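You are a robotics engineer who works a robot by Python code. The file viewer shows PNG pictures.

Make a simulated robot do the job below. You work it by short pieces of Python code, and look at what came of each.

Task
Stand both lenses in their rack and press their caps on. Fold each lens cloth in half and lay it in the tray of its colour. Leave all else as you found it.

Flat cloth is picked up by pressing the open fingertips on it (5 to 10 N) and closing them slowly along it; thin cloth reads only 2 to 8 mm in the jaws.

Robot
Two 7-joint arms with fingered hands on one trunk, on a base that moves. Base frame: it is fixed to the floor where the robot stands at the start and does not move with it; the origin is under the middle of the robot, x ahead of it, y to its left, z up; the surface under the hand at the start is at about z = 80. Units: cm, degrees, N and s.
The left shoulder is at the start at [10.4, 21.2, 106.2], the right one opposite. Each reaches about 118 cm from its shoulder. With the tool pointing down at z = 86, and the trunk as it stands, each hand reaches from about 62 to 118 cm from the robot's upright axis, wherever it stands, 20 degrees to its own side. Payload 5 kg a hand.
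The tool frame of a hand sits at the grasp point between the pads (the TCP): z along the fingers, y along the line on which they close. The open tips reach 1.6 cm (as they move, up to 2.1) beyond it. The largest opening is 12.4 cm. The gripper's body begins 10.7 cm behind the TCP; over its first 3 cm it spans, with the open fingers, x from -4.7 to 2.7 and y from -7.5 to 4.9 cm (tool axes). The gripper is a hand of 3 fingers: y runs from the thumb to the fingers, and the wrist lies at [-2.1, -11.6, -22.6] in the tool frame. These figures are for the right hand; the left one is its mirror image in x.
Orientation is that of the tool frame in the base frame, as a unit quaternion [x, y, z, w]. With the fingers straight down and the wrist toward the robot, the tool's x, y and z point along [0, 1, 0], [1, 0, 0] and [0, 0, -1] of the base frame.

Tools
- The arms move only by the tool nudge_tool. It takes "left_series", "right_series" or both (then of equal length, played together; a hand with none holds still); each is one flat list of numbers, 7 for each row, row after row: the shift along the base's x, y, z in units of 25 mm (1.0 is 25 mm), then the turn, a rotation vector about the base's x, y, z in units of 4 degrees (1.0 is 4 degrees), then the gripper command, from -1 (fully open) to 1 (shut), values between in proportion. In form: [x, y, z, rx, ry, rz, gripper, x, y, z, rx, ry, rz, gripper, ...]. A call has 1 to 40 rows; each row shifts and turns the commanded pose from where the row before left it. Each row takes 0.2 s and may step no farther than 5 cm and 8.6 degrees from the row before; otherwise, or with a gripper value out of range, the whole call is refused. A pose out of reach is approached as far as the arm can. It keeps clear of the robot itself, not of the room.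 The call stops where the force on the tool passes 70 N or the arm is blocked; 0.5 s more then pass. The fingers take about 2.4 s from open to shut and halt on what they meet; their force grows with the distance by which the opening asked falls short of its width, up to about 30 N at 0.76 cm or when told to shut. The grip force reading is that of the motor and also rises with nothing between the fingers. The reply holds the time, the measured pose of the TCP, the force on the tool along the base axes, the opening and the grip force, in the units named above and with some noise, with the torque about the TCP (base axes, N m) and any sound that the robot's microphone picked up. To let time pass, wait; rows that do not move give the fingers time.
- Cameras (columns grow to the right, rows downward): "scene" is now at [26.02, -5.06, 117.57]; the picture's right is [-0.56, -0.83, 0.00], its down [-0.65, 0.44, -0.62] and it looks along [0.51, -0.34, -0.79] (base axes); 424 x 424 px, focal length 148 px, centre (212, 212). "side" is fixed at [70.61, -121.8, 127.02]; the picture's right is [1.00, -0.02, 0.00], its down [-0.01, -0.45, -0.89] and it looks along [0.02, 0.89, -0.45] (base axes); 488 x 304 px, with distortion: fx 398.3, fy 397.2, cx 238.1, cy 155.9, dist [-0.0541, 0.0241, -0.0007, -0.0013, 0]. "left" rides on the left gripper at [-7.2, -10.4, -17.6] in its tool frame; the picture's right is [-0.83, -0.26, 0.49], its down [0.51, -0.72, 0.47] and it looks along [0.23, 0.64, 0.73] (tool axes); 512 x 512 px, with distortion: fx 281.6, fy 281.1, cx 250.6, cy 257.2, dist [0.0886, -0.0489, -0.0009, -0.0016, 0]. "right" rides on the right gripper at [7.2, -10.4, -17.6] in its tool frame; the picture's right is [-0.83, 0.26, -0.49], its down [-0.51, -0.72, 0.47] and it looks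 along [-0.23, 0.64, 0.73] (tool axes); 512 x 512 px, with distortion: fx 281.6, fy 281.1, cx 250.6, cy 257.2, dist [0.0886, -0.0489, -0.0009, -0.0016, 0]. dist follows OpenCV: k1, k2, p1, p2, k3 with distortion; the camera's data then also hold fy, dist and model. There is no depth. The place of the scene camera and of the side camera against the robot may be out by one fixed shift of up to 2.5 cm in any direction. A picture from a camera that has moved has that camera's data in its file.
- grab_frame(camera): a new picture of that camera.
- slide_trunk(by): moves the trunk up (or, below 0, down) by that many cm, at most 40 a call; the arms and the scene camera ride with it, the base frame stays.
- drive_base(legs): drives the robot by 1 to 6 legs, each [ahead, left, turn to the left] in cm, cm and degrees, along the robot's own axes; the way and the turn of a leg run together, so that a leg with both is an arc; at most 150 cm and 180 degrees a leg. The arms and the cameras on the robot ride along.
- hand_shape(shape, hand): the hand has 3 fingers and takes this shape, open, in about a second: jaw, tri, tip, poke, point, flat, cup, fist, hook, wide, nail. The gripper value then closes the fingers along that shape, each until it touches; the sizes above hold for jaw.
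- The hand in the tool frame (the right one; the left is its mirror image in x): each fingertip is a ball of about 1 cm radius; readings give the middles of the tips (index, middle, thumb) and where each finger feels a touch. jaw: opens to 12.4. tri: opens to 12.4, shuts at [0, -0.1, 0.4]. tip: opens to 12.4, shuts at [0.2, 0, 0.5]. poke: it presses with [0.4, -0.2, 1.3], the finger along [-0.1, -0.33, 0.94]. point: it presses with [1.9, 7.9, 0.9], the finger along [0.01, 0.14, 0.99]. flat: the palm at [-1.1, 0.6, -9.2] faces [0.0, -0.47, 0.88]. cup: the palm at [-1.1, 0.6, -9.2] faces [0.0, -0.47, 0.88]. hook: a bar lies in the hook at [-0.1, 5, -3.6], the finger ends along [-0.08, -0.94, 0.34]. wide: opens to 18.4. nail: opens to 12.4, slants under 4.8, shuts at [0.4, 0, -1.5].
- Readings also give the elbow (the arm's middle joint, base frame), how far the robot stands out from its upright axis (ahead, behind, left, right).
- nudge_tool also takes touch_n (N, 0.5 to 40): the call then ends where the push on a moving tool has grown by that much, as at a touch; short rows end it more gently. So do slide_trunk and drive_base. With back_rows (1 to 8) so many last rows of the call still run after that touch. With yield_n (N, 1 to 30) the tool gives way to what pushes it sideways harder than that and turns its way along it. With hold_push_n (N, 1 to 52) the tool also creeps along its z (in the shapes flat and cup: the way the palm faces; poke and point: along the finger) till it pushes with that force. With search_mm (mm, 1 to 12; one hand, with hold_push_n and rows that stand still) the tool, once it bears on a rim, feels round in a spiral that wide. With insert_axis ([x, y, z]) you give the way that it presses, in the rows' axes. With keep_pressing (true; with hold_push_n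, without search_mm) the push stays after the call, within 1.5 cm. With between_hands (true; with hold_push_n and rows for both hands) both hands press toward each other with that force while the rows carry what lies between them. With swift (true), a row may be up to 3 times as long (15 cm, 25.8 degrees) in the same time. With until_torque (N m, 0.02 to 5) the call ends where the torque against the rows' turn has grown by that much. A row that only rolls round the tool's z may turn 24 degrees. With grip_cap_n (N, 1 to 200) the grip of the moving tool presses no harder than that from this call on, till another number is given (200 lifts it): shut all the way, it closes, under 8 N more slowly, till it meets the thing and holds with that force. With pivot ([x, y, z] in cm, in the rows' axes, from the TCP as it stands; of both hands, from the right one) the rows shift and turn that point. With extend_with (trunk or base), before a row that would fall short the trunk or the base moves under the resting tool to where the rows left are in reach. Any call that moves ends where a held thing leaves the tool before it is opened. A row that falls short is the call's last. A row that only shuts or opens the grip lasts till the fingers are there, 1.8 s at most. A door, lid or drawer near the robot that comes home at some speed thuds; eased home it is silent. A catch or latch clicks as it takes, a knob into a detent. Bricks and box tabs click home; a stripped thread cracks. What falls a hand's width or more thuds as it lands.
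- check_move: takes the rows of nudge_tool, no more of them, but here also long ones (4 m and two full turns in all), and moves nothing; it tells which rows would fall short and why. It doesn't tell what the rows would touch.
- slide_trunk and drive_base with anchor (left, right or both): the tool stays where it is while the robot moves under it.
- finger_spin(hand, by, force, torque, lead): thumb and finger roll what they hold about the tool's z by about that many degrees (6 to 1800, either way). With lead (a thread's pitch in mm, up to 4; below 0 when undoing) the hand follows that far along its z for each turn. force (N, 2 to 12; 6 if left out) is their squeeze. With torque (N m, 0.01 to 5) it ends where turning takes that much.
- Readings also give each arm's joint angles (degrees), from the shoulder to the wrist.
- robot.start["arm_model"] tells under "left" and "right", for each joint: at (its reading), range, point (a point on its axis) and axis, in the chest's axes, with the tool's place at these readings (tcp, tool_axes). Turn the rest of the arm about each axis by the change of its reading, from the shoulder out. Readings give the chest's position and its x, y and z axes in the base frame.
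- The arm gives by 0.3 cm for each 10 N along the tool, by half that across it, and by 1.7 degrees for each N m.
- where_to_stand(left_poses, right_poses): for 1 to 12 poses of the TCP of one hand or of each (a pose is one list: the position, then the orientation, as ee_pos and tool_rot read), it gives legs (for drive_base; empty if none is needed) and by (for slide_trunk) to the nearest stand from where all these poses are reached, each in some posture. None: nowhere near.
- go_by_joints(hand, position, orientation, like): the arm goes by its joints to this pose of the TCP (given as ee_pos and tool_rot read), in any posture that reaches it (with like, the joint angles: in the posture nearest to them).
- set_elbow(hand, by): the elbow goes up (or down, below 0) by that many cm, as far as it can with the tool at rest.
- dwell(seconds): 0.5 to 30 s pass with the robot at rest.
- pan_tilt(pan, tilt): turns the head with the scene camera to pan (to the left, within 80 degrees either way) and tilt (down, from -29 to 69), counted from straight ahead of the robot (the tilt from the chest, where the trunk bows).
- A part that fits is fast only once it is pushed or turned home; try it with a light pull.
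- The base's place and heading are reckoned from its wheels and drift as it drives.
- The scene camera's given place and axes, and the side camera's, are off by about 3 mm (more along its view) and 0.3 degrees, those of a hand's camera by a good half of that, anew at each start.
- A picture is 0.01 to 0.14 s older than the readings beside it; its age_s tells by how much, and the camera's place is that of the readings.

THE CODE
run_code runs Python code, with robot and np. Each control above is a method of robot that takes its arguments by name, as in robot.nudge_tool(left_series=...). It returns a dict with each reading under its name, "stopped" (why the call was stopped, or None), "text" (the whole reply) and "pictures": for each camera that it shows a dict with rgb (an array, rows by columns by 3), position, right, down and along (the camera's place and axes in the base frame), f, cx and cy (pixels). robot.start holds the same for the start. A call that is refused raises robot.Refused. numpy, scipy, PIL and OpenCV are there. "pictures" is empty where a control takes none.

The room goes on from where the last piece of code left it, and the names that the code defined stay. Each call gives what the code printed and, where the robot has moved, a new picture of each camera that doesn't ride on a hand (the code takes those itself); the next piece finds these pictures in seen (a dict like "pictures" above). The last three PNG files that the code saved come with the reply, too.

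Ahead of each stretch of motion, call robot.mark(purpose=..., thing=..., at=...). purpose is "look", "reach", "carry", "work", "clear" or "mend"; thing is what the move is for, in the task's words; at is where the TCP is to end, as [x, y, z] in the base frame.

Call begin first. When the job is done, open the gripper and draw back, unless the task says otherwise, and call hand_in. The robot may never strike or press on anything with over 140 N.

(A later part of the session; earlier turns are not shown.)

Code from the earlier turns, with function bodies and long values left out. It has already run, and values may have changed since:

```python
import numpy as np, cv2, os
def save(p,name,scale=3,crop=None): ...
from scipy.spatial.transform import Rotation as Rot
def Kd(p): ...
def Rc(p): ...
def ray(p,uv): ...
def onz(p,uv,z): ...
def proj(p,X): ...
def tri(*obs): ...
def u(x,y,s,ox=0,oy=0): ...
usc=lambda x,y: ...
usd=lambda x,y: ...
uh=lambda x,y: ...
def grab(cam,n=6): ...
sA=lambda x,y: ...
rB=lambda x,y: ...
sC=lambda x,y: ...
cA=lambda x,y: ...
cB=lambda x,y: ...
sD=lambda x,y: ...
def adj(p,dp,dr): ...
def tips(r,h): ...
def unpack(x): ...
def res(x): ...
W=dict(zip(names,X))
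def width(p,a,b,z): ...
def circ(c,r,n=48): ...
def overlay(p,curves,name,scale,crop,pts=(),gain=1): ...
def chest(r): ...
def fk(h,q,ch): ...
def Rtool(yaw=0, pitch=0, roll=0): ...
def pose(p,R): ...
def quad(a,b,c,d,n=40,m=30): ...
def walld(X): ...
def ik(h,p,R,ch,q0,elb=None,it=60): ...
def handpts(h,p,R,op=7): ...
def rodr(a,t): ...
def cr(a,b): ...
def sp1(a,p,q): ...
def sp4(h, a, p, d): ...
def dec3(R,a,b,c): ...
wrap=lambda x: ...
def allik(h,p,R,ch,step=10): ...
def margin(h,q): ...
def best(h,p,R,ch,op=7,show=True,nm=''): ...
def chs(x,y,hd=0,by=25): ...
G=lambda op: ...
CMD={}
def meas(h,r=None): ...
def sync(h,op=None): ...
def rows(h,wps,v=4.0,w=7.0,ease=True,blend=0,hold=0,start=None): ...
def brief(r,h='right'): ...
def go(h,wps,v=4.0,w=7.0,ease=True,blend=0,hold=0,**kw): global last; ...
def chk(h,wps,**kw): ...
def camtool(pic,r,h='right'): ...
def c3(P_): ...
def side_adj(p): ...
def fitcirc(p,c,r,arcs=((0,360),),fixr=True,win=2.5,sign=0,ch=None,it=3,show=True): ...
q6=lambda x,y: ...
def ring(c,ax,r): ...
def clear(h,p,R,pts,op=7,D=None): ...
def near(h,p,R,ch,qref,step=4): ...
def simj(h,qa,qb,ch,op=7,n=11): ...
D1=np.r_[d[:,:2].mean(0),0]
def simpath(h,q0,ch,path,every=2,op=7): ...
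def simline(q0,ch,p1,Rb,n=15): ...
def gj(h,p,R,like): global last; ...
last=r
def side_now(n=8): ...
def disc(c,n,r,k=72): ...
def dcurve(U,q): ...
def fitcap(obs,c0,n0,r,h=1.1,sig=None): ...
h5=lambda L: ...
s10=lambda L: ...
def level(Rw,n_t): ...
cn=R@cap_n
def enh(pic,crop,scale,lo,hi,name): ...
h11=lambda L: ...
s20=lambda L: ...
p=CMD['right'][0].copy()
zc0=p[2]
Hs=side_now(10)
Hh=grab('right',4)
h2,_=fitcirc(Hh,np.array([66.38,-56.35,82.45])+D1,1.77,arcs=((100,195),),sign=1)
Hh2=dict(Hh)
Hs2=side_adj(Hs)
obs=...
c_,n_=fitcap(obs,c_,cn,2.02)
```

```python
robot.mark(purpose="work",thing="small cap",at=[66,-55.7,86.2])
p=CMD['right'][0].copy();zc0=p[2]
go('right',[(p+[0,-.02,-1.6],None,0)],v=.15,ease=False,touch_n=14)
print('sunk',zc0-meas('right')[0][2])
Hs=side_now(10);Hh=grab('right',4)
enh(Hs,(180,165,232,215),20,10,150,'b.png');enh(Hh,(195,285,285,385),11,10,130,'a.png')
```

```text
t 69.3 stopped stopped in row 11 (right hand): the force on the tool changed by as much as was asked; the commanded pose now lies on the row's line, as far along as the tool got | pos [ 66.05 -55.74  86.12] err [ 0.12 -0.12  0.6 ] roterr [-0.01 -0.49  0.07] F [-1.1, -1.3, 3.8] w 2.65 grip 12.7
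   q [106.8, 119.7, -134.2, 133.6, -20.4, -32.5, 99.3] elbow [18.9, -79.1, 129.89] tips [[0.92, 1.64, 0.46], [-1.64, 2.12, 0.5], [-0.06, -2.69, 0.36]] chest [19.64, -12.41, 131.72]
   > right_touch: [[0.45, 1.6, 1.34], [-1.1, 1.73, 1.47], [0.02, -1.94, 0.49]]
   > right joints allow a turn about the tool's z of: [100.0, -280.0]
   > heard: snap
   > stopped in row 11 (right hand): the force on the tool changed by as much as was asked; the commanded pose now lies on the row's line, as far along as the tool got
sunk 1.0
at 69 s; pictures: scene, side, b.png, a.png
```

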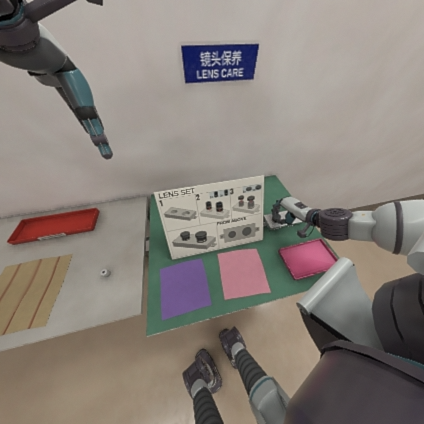

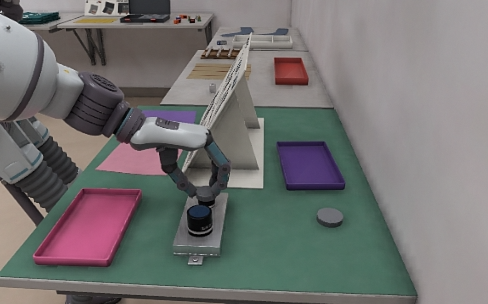

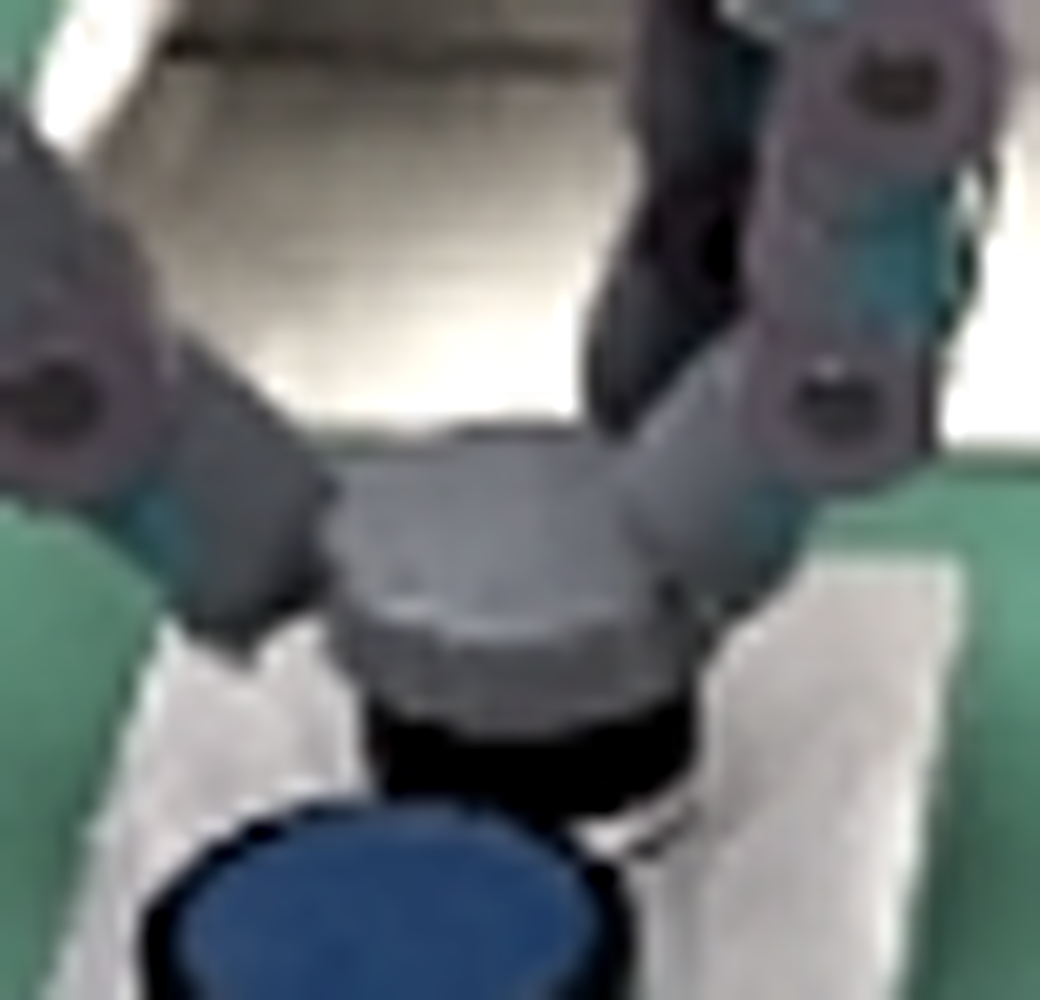

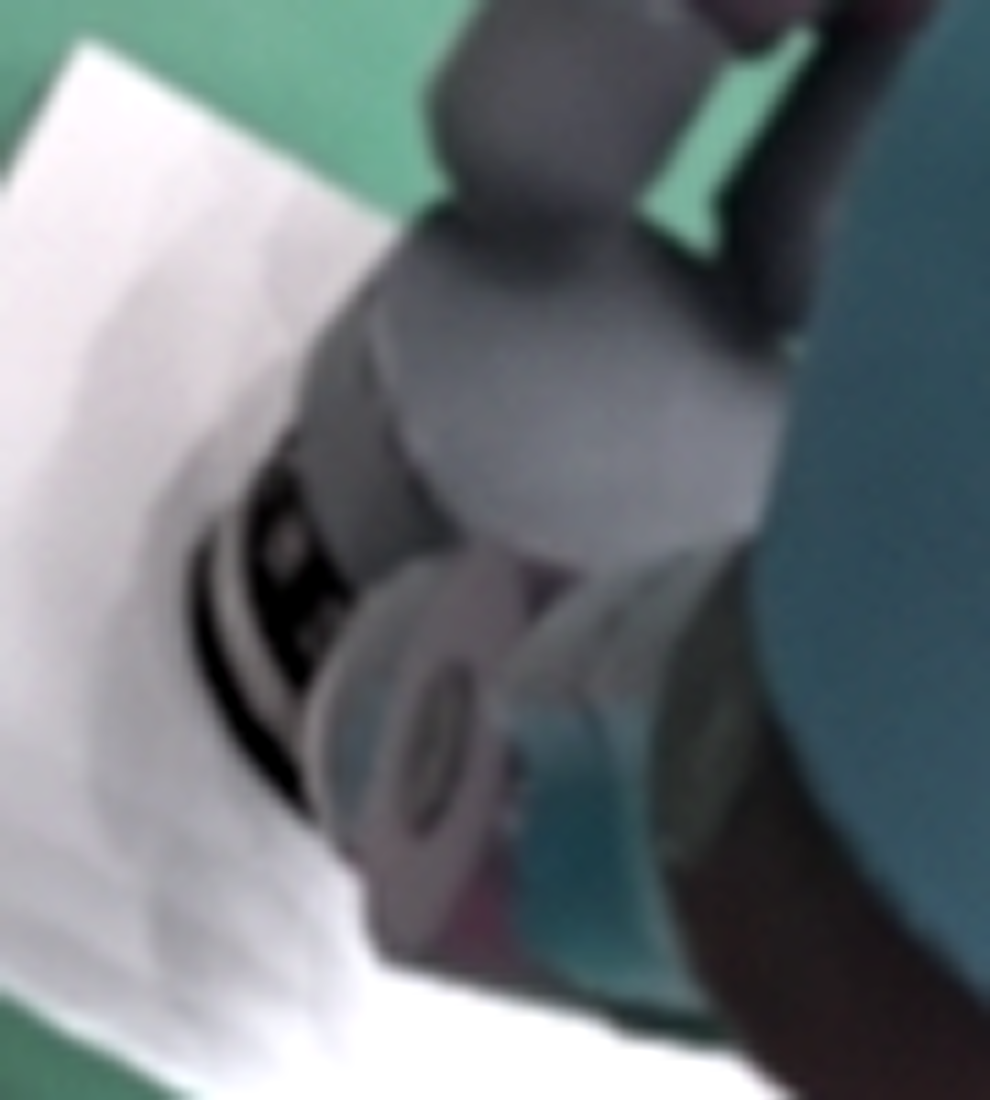

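```python
p=CMD['right'][0].copy()
robot.mark(purpose="clear",thing="small cap",at=[float(p[0]),float(p[1]),90])
go('right',[(None,None,5.8)],ease=False)
Rp=Rtool(20,-1)
cb=W['capb']+D1+[-.08,-.05,0];t=cb-Rp@np.array([-.36,.1,0])
way=[(p+[0,0,4],None,6.2),([78,-59.5,90],Rtool(10,-6),7),([t[0],t[1],86],Rp,7.0)]
s,c=rows('right',way,blend=.8);simpath('right',last['right_joint angles'],chest(last),rows.path,3)
robot.mark(purpose="reach",thing="large cap",at=[float(t[0]),float(t[1]),81.55])
go('right',way,v=[2,4,3],blend=.8)
B12=grab('right',4);B12s=side_adj(grab('side',8))
c,rr=fitcirc(B12,cb,2.5,arcs=((-30,120),),fixr=False,sign=-1,win=4)
overlay(B12,[circ(c,rr),circ([c[0],c[1],80.05],rr)],'a.png',5,(130,230,350,430),gain=1.4)
save(B12s,'b.png',10,(160,165,250,255))
```

```text
t 71.8 stopped None | pos [ 65.99 -55.74  86.01] err [-0.06  0.   -0.11] roterr [-0.    0.16  0.  ] F [0.5, 0.1, -0.2] w 5.67 grip 0.0
   q [106.8, 119.6, -134.2, 133.6, -20.3, -32.4, 99.2] elbow [18.9, -79.1, 129.89] tips [[0.76, 3.83, 0.58], [-1.58, 3.96, 0.48], [-0.01, -3.96, 0.31]] chest [19.7, -12.43, 131.72]
   > left_mean force: [-0.07, 0.06, -0.06]
   > right_mean force: [-0.43, -0.2, 0.44]
   > right joints allow a turn about the tool's z of: [100.0, -280.0]
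    [ 66.  -55.7  87.5] [ 105.  121. -131.  135.  -18.  -32.   98.] 0.0 [ 18. -79. 131.] (7.3, 19.6, 29.2)
    [ 73.1 -57.9  90. ] [  85.  112. -105.  128.    7.  -24.   85.] 0.0 [ 27. -80. 136.] (8.9, 16.4, 21.1)
    [ 83.1 -59.   88.3] [ 53. 101. -70. 111.  48. -16.  48.] 0.0 [ 39. -79. 137.] (5.6, 12.6, 10.3)
    [ 89.8 -58.4  86. ] [ 45.  92. -55.  99.  78. -22.  12.] 0.0 [ 43. -77. 131.] (6.7, 13.1, 3.5)
t 74.7 stopped None | pos [ 89.52 -58.44  86.01] err [-0.31  0.01  0.01] roterr [ 0.06  0.52 -0.37] F [-0.4, -0.2, -0.7] w 6.89 grip 0.0
   q [59.1, 91.5, -69.5, 99.0, 78.4, -23.1, 11.6] elbow [43.18, -77.36, 130.36] tips [[0.96, 4.45, 0.5], [-1.58, 4.4, 0.5], [-0.01, -4.47, 0.38]] chest [19.66, -12.53, 132.06]
   > right joints allow a turn about the tool's z of: [0.0, 0.0]
  fit [ 90.17 -58.51  81.17] 2.505 n 50 rms 0.16
at 75 s; pictures: scene, side, a.png, b.png
```

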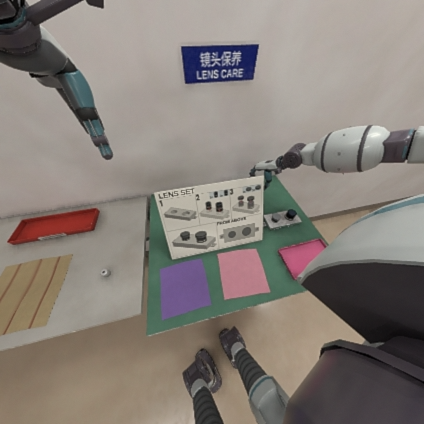

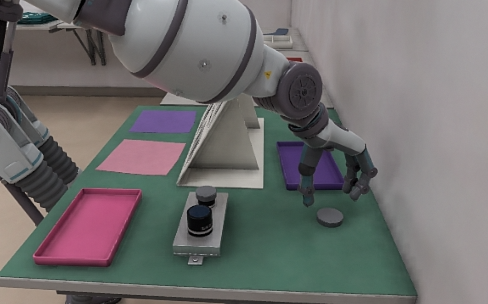

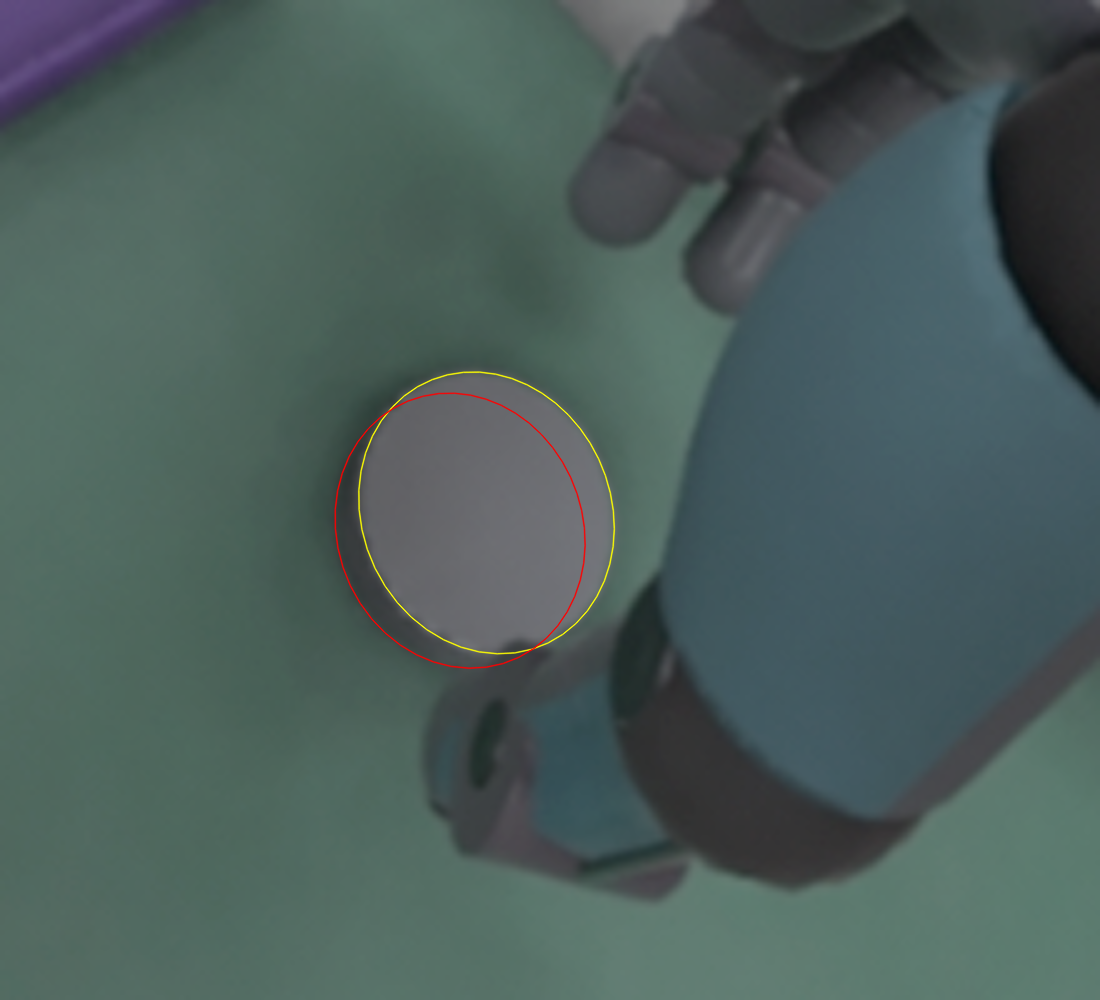

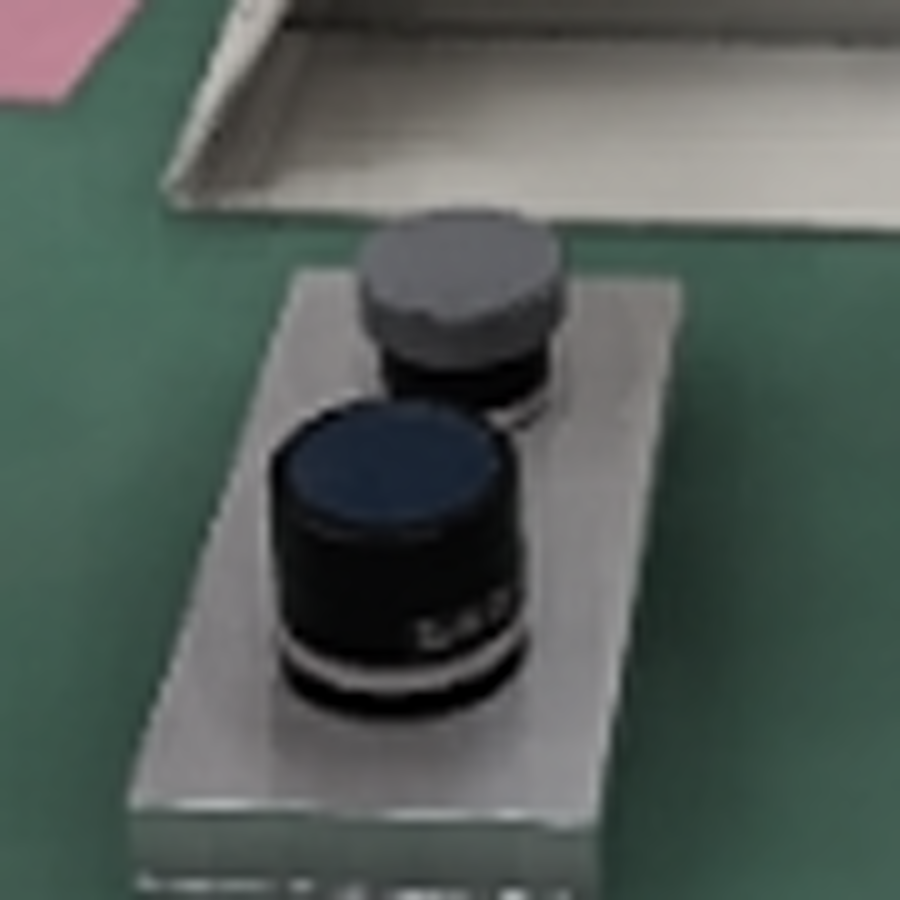

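```python
p=CMD['right'][0].copy()
way=[([p[0]+.33,p[1]+.18,82.3],None,6.4)]
s,c_=rows('right',way,v=1.3,ease=False);simpath('right',last['right_joint angles'],chest(last),rows.path,3)
go('right',way,v=1.3,ease=False)
B12=grab('right',4)
c,rr=fitcirc(B12,[90.1,-58.55,81.12],2.5,arcs=((20,150),),sign=-1,win=3)
p,R=meas('right');print('cap in tool',R.T@(c-p))
overlay(B12,[circ(c,rr),circ([c[0],c[1],80.05],rr)],'a.png',5,(130,230,350,430),gain=1.4)
```

```text
[ 89.9 -58.4  84.8] [ 59.  90. -70.  98.  77. -22.  12.] 0.0 [ 44. -77. 130.] (7.0, 13.0, 3.5)
    [ 90.2 -58.3  82.3] [ 58.  89. -71.  96.  75. -20.  13.] 0.0 [ 45. -77. 129.] (7.8, 13.1, 3.5)
t 75.8 stopped None | pos [ 90.17 -58.38  82.38] err [ 0.01 -0.11  0.08] roterr [ 0.09  0.36 -0.37] F [1.0, -1.3, 0.1] w 6.27 grip 0.1
   q [57.3, 88.6, -70.3, 96.0, 76.1, -20.6, 12.6] elbow [44.67, -77.09, 128.36] tips [[0.93, 4.09, 0.32], [-1.61, 4.18, 0.59], [0.01, -4.15, 0.29]] chest [19.67, -12.54, 132.06]
   > right joints allow a turn about the tool's z of: [0.0, 0.0]
  fit [ 90.04 -58.52  81.12] 2.5 n 44 rms 0.38
cap in tool [-0.09 -0.19  1.26]
at 76 s; pictures: scene, side, a.png
```

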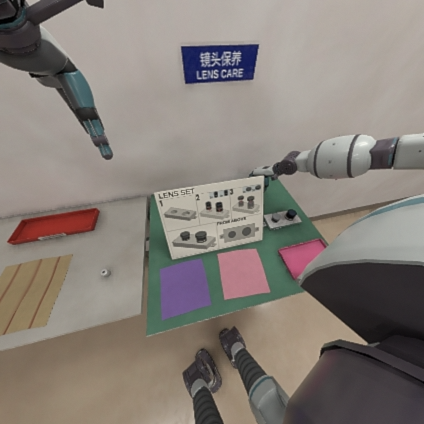

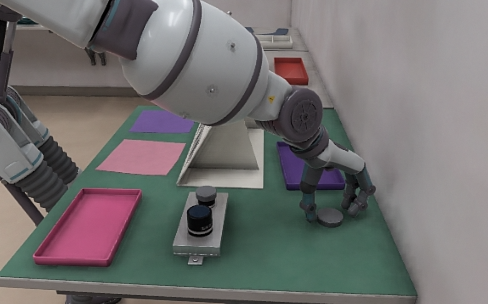

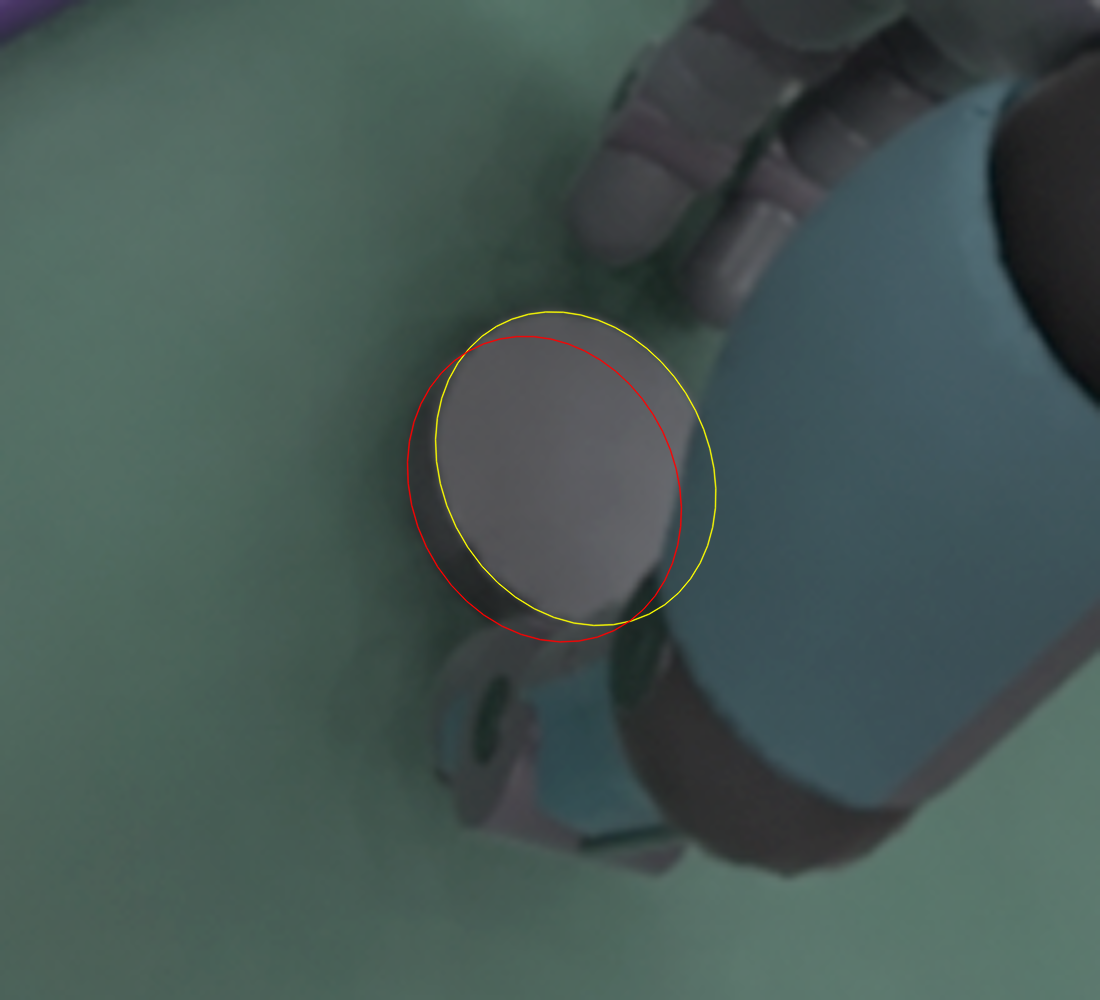

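```python
p=CMD['right'][0].copy()
go('right',[([p[0]-.28,p[1]+.13,81.9],None,6.4),([p[0]-.28,p[1]+.13,80.9],None,6.4)],v=[.3,.2],ease=False,touch_n=2.5)
g=G(6.4)
r=robot.nudge_tool(right_series=[0,0,.02/2.5,0,0,0,G(5.8),0,0,0,0,0,0,1],grip_cap_n=10);last=r;CMD['right'][2]=0;brief(r)
Bs=grab('side',4);save(Bs,'b.png',10,(285,160,395,250))
B11=grab('right',4);save(B11,'a.png',5,(150,230,350,420))
```

```text
t 77.4 stopped stopped in row 5 (right hand): the force on the tool changed by as much as was asked; the commanded pose now lies on the row's line, as far along as the tool got | pos [ 89.84 -58.12  81.64] err [-0.04  0.02  0.74] roterr [ 0.06  0.52 -0.37] F [-1.1, -0.5, 0.8] w 6.36 grip 0.1
   q [56.8, 88.3, -70.5, 96.1, 74.6, -20.1, 14.0] elbow [44.7, -76.85, 128.41] tips [[0.94, 4.15, 0.5], [-1.61, 4.18, 0.59], [0.04, -4.34, 0.3]] chest [19.66, -12.54, 132.05]
   > right joints allow a turn about the tool's z of: [0.0, 0.0]
   > stopped in row 5 (right hand): the force on the tool changed by as much as was asked; the commanded pose now lies on the row's line, as far along as the tool got
t 79.1 stopped None | pos [ 89.79 -58.07  81.66] err [-0.05  0.05  0.02] roterr [0. 0. 0.] F [0.1, -1.4, 2.2] w 4.3 grip 10.6
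   q [56.8, 88.4, -70.5, 96.1, 74.6, -20.1, 14.0] elbow [44.7, -76.85, 128.41] tips [[0.96, 2.88, 0.45], [-1.59, 3.11, 0.5], [0.03, -3.26, 0.27]] chest [19.64, -12.53, 132.06]
   > right_touch: [[0.67, 2.22, 0.55], [-1.33, 2.4, 0.55], [0.11, -2.6, 0.62]]
   > right joints allow a turn about the tool's z of: [0.0, 0.0]
at 79 s; pictures: scene, side, b.png, a.png
```

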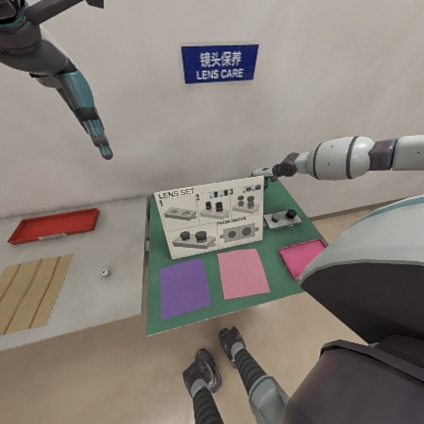

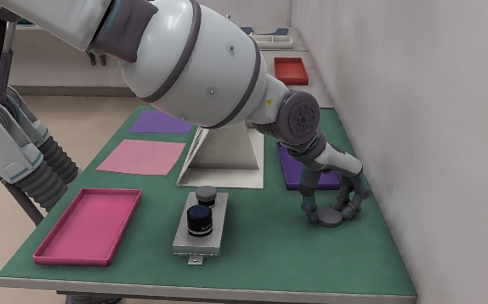

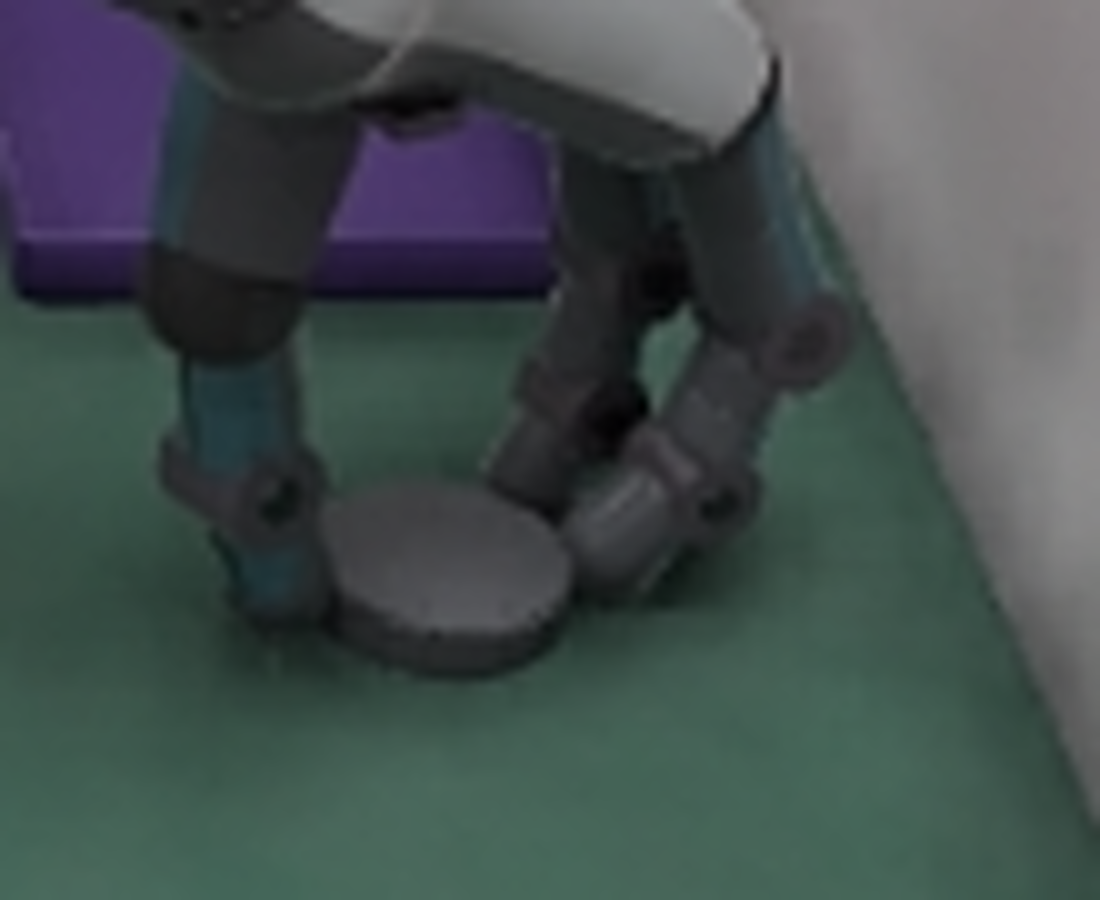

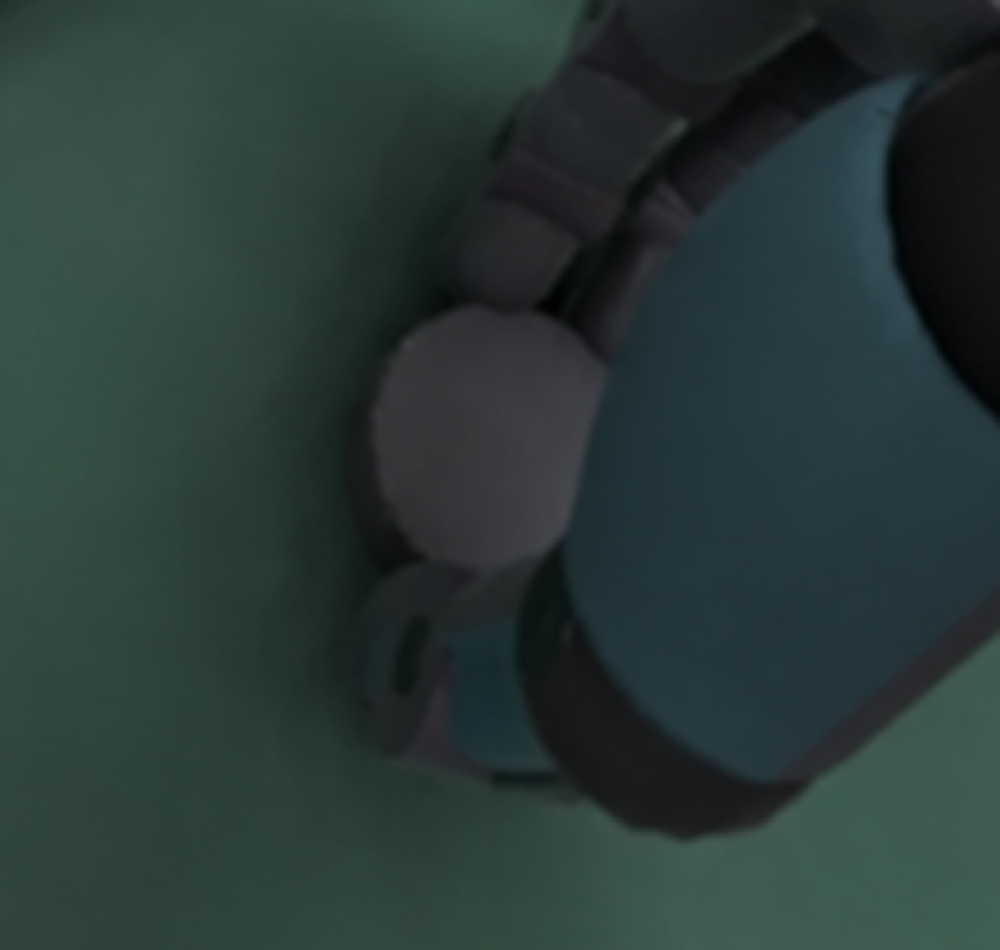

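```python
robot.mark(purpose="carry",thing="large cap",at=[65.4,-63.8,87.7])
p=CMD['right'][0].copy();Rpick=meas('right')[1]
go('right',[(p+[0,0,.5],None,0),(p+[0,0,3],None,0)],v=[.25,.9],ease=False)
Bs=grab('side',4);save(Bs,'b.png',10,(285,160,395,250))
B11=grab('right',4);save(B11,'a.png',5,(150,230,350,420))
```

```text
t 80.6 stopped None | pos [ 89.83 -58.09  84.68] err [-0.01  0.03  0.04] roterr [ 0.03 -0.16 -0.  ] F [0.4, 0.6, 0.4] w 4.22 grip 9.8
   q [57.6, 90.3, -68.9, 98.3, 76.1, -22.4, 13.4] elbow [43.71, -77.31, 129.98] tips [[0.81, 2.97, 0.47], [-1.59, 3.11, 0.5], [0.03, -3.26, 0.27]] chest [19.65, -12.52, 132.06]
   > right_touch: [[0.53, 2.16, 0.55], [-1.43, 2.26, 0.59], [0.02, -2.39, 0.51]]
   > right joints allow a turn about the tool's z of: [0.0, 0.0]
at 81 s; pictures: scene, side, b.png, a.png
```

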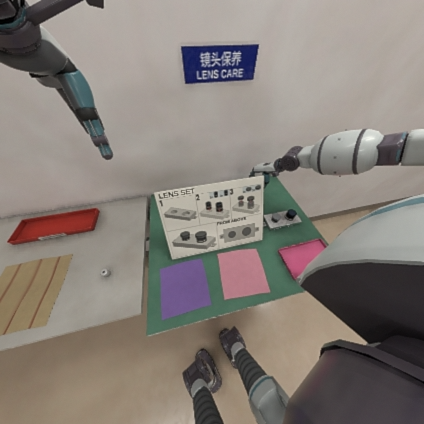

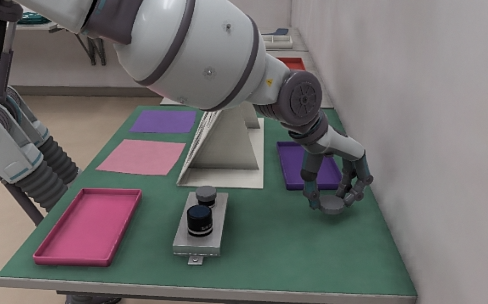

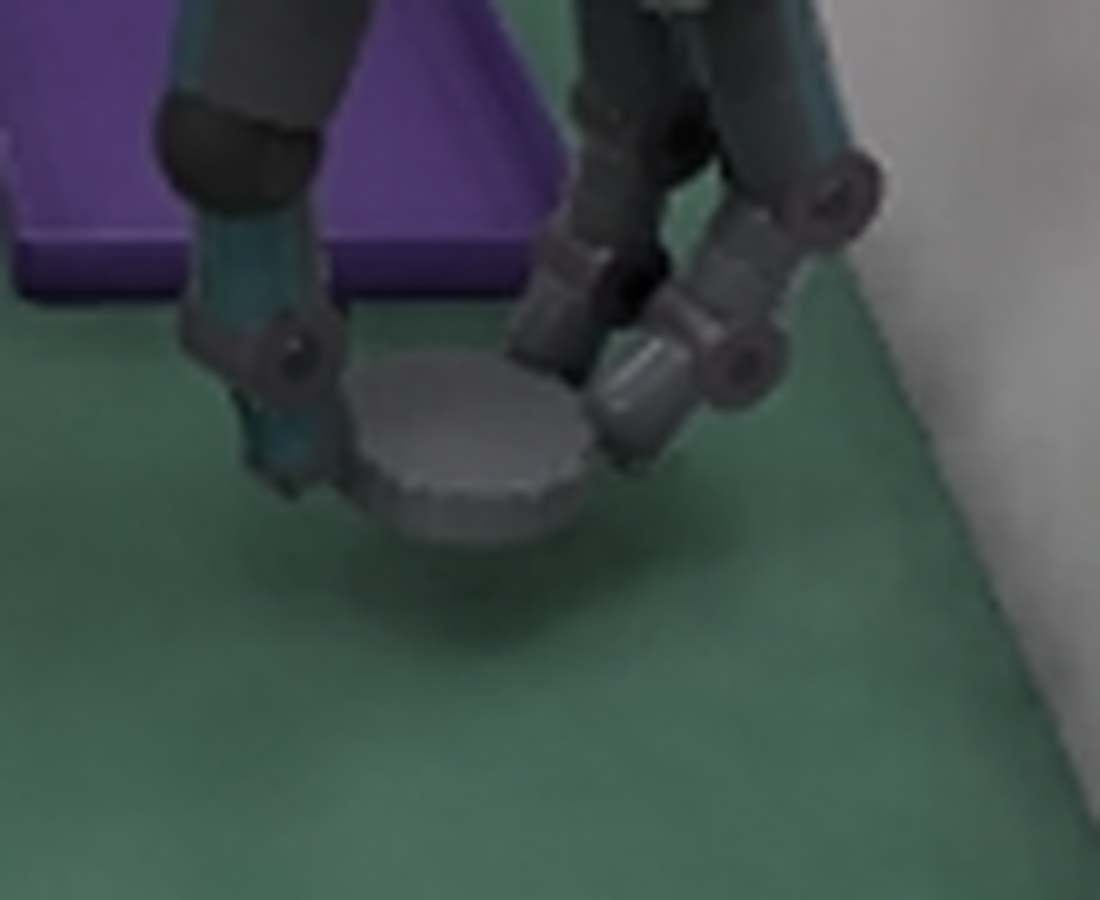

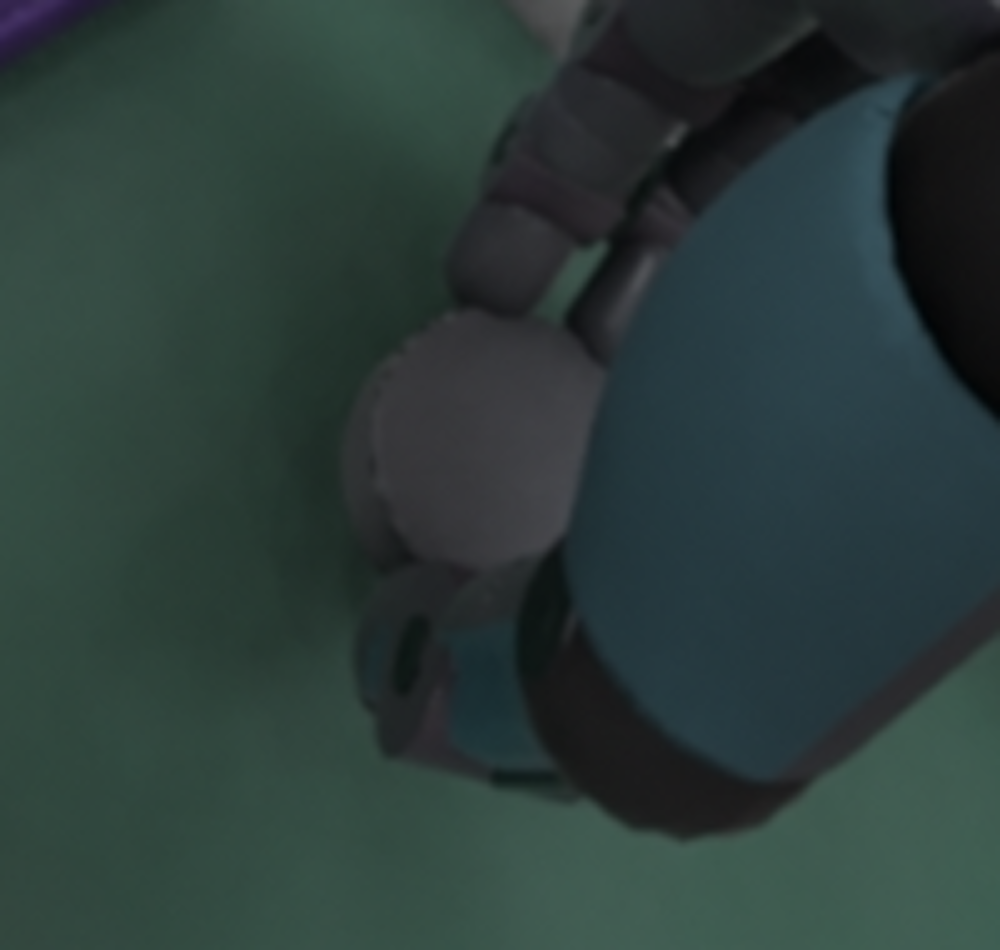

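```python
Rl=Rot.from_euler('z',-20,degrees=True).as_matrix()@CMD['right'][1]
cap_t=np.array([-.42,-.05,.55]);cap_n=Rpick.T@np.array([0,0,1.])
t=np.array([65.47,-64.1,87.9])-Rl@cap_t
way=[([86,-60,89.5],None,0),(t+[1.5,0,2],Rl,0),(t,Rl,0)]
s,c=rows('right',way,v=3,blend=.8);simpath('right',last['right_joint angles'],chest(last),rows.path,3)
go('right',way,v=[2.5,3,1.2],w=5,blend=.8)
Hs=side_now(16);Hh=grab('right',8)
enh(Hs,(172,175,232,240),17,15,140,'b.png');enh(Hh,(180,280,280,390),10,10,120,'a.png')
```

```text
[ 89.2 -58.4  85.5] [ 58.  92. -69.  99.  77. -22.  13.] 0.0 [ 43. -78. 131.] (6.5, 12.9, 5.9)
    [ 83.6 -60.5  89.6] [ 57. 101. -71. 108.  73. -20.  21.] 0.0 [ 38. -79. 137.] (7.3, 14.6, 11.3)
    [ 75.5 -62.   90. ] [ 65. 109. -84. 119.  46. -19.  53.] 0.0 [ 32. -79. 140.] (10.5, 16.9, 19.6)
    [ 67.5 -63.5  90. ] [ 76. 117. -99. 127.  30. -24.  69.] 0.0 [ 25. -79. 141.] (14.2, 21.2, 27.6)
    [ 65.5 -63.7  88.5] [  80.  118. -104.  127.   25.  -24.   72.] 0.0 [ 23. -79. 140.] (14.5, 22.1, 29.6)
t 83.6 stopped None | pos [ 65.45 -63.66  88.55] err [-0.07  0.02  0.1 ] roterr [ 0.01 -0.03  0.37] F [0.4, 0.2, 0.8] w 4.21 grip 9.8
   q [80.8, 118.3, -104.5, 127.5, 27.3, -23.6, 69.1] elbow [23.23, -79.07, 139.67] tips [[0.81, 2.97, 0.47], [-1.59, 3.11, 0.5], [0.06, -3.23, 0.31]] chest [19.59, -12.43, 131.93]
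   > right_touch: [[0.61, 2.26, 0.55], [-1.45, 2.27, 0.61], [-0.15, -2.35, 0.5]]
   > right joints allow a turn about the tool's z of: [120.0, -310.0]
at 84 s; pictures: scene, side, b.png, a.png
```

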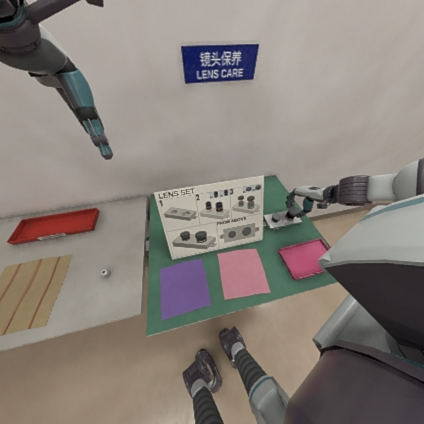

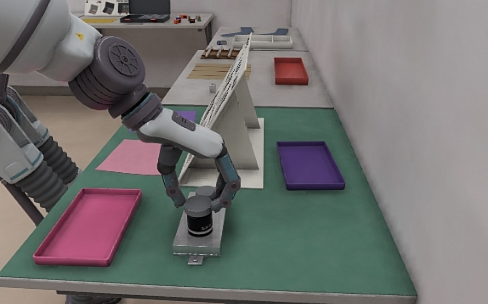

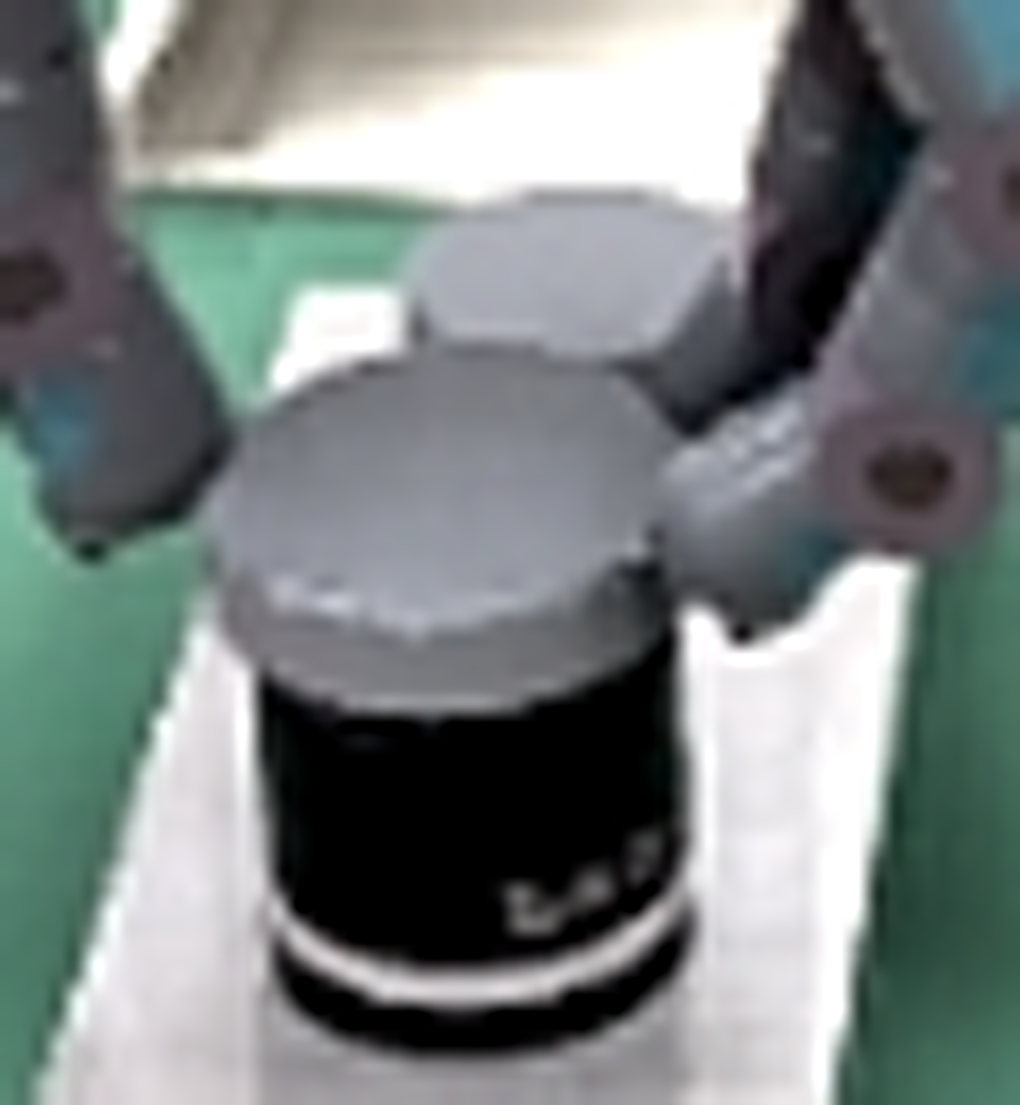

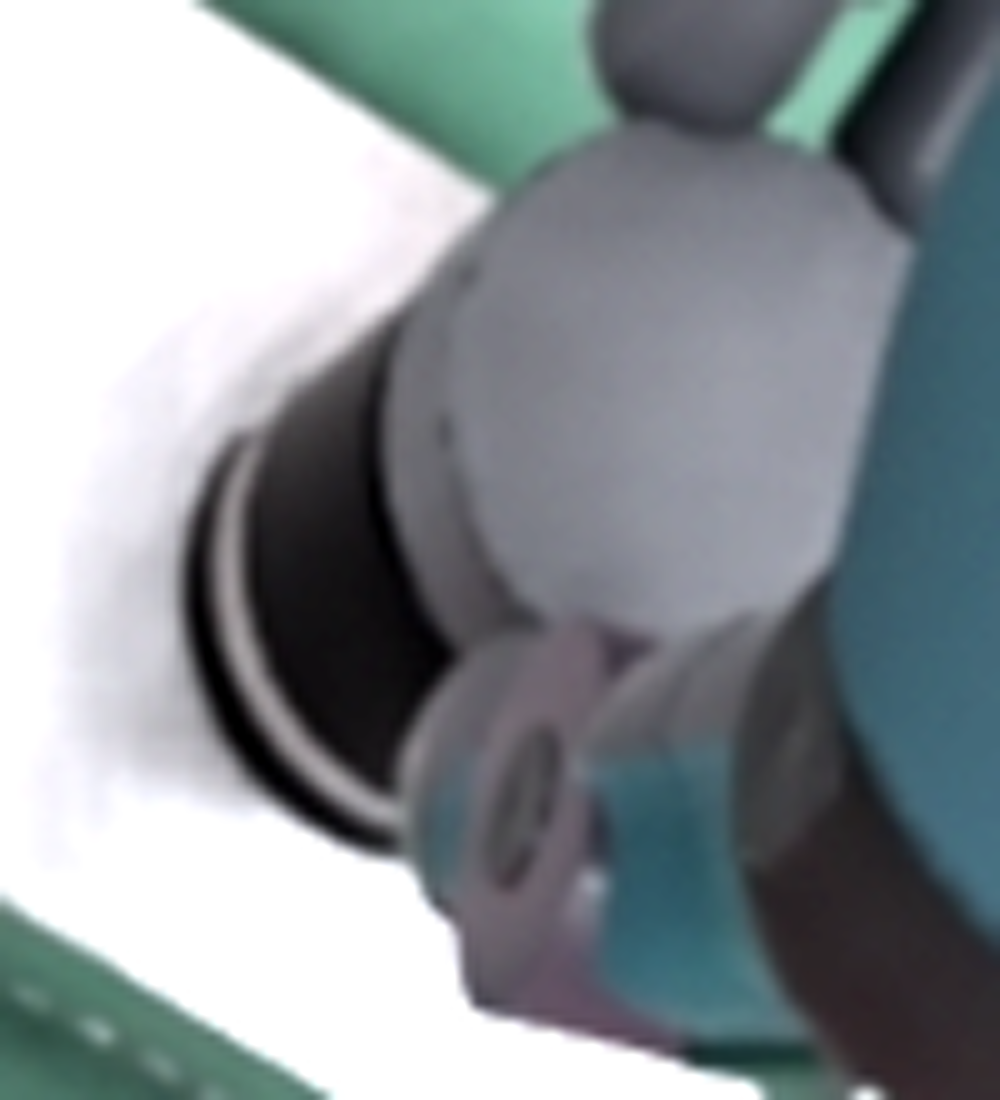

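```python
Hs2=side_adj(Hs)
lb0,rb0=fitcirc(Hs2,[65.77,-64.3,82.45],2.16,arcs=((195,345),),sign=1,fixr=False)
lb1,_=fitcirc(Hs2,[65.77,-64.3,82.45],2.15,arcs=((195,345),),sign=1)
h2,_=fitcirc(Hh,np.array([65.75,-64.32,82.45])+D1,2.15,arcs=((90,205),),sign=1)
h2b,_=fitcirc(Hh,np.array([65.75,-64.32,82.45])+D1,2.2,arcs=((90,205),),sign=1,fixr=False)
for z in(86.0,86.1,86.2): fitcirc(B12s,[65.77,-64.3,z],1.8,sign=-1,ch=2,fixr=False,win=1.5)
Hh2=dict(Hh);Hh2['position']=Hh['position']-(h2-lb1)
h10=lambda L:[u(x,y,10,180,280) for x,y in L];s17=lambda L:[u(x,y,17,172,175) for x,y in L]
obs=[(Hh2,h10([(620,125),(560,150),(505,200),(465,285),(446,360),(447,435),(470,515),(510,590),(790,138),(830,158)]),h10([(400,320),(384,390),(387,470),(405,550),(440,630)])),
     (Hs2,s17([(235,452),(300,385),(380,355),(480,343),(570,355),(650,395),(280,605),(350,622),(420,632),(520,620),(600,585),(208,520)]),s17([(225,635),(270,675),(350,707),(440,716),(530,703),(610,672),(660,635)]))]
c_,n_=fitcap(obs,np.array([65.75,-64.3,87.9]),np.array([0,0,1.]),2.52)
print('bottom offset from lens',c_-1.1*n_-[lb1[0],lb1[1],86.1])
overlay(Hs2,[disc(c_,n_,2.52),disc(c_-1.1*n_,n_,2.52),circ([lb1[0],lb1[1],86.1],2.15),circ(lb1,2.15)],'b.png',17,(172,175,232,240),gain=1.8)
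overlay(Hh2,[disc(c_,n_,2.52),disc(c_-1.1*n_,n_,2.52),circ([lb1[0],lb1[1],86.1],2.15),circ(lb1,2.15)],'a.png',10,(180,280,280,390),gain=1.8)
```

```text
fit [ 65.77 -64.25  82.45] 2.284 n 50 rms 0.14
  fit [ 65.75 -64.42  82.45] 2.15 n 50 rms 0.24
  fit [ 65.48 -64.13  82.45] 2.15 n 38 rms 0.39
  fit [ 65.68 -64.29  82.45] 2.382 n 37 rms 0.22
  fit [ 65.77 -63.97  86.  ] 1.81 n 118 rms 0.36
  fit [ 65.79 -64.12  86.1 ] 1.806 n 118 rms 0.36
  fit [ 65.8  -64.26  86.2 ] 1.801 n 118 rms 0.36
cap top [ 65.74 -64.64  88.13] normal [-0.02 -0.01  1.  ] tilt 1.2 rms 0.31
bottom offset from lens [ 0.01 -0.22  0.93]
at 84 s; pictures: b.png, a.png
```

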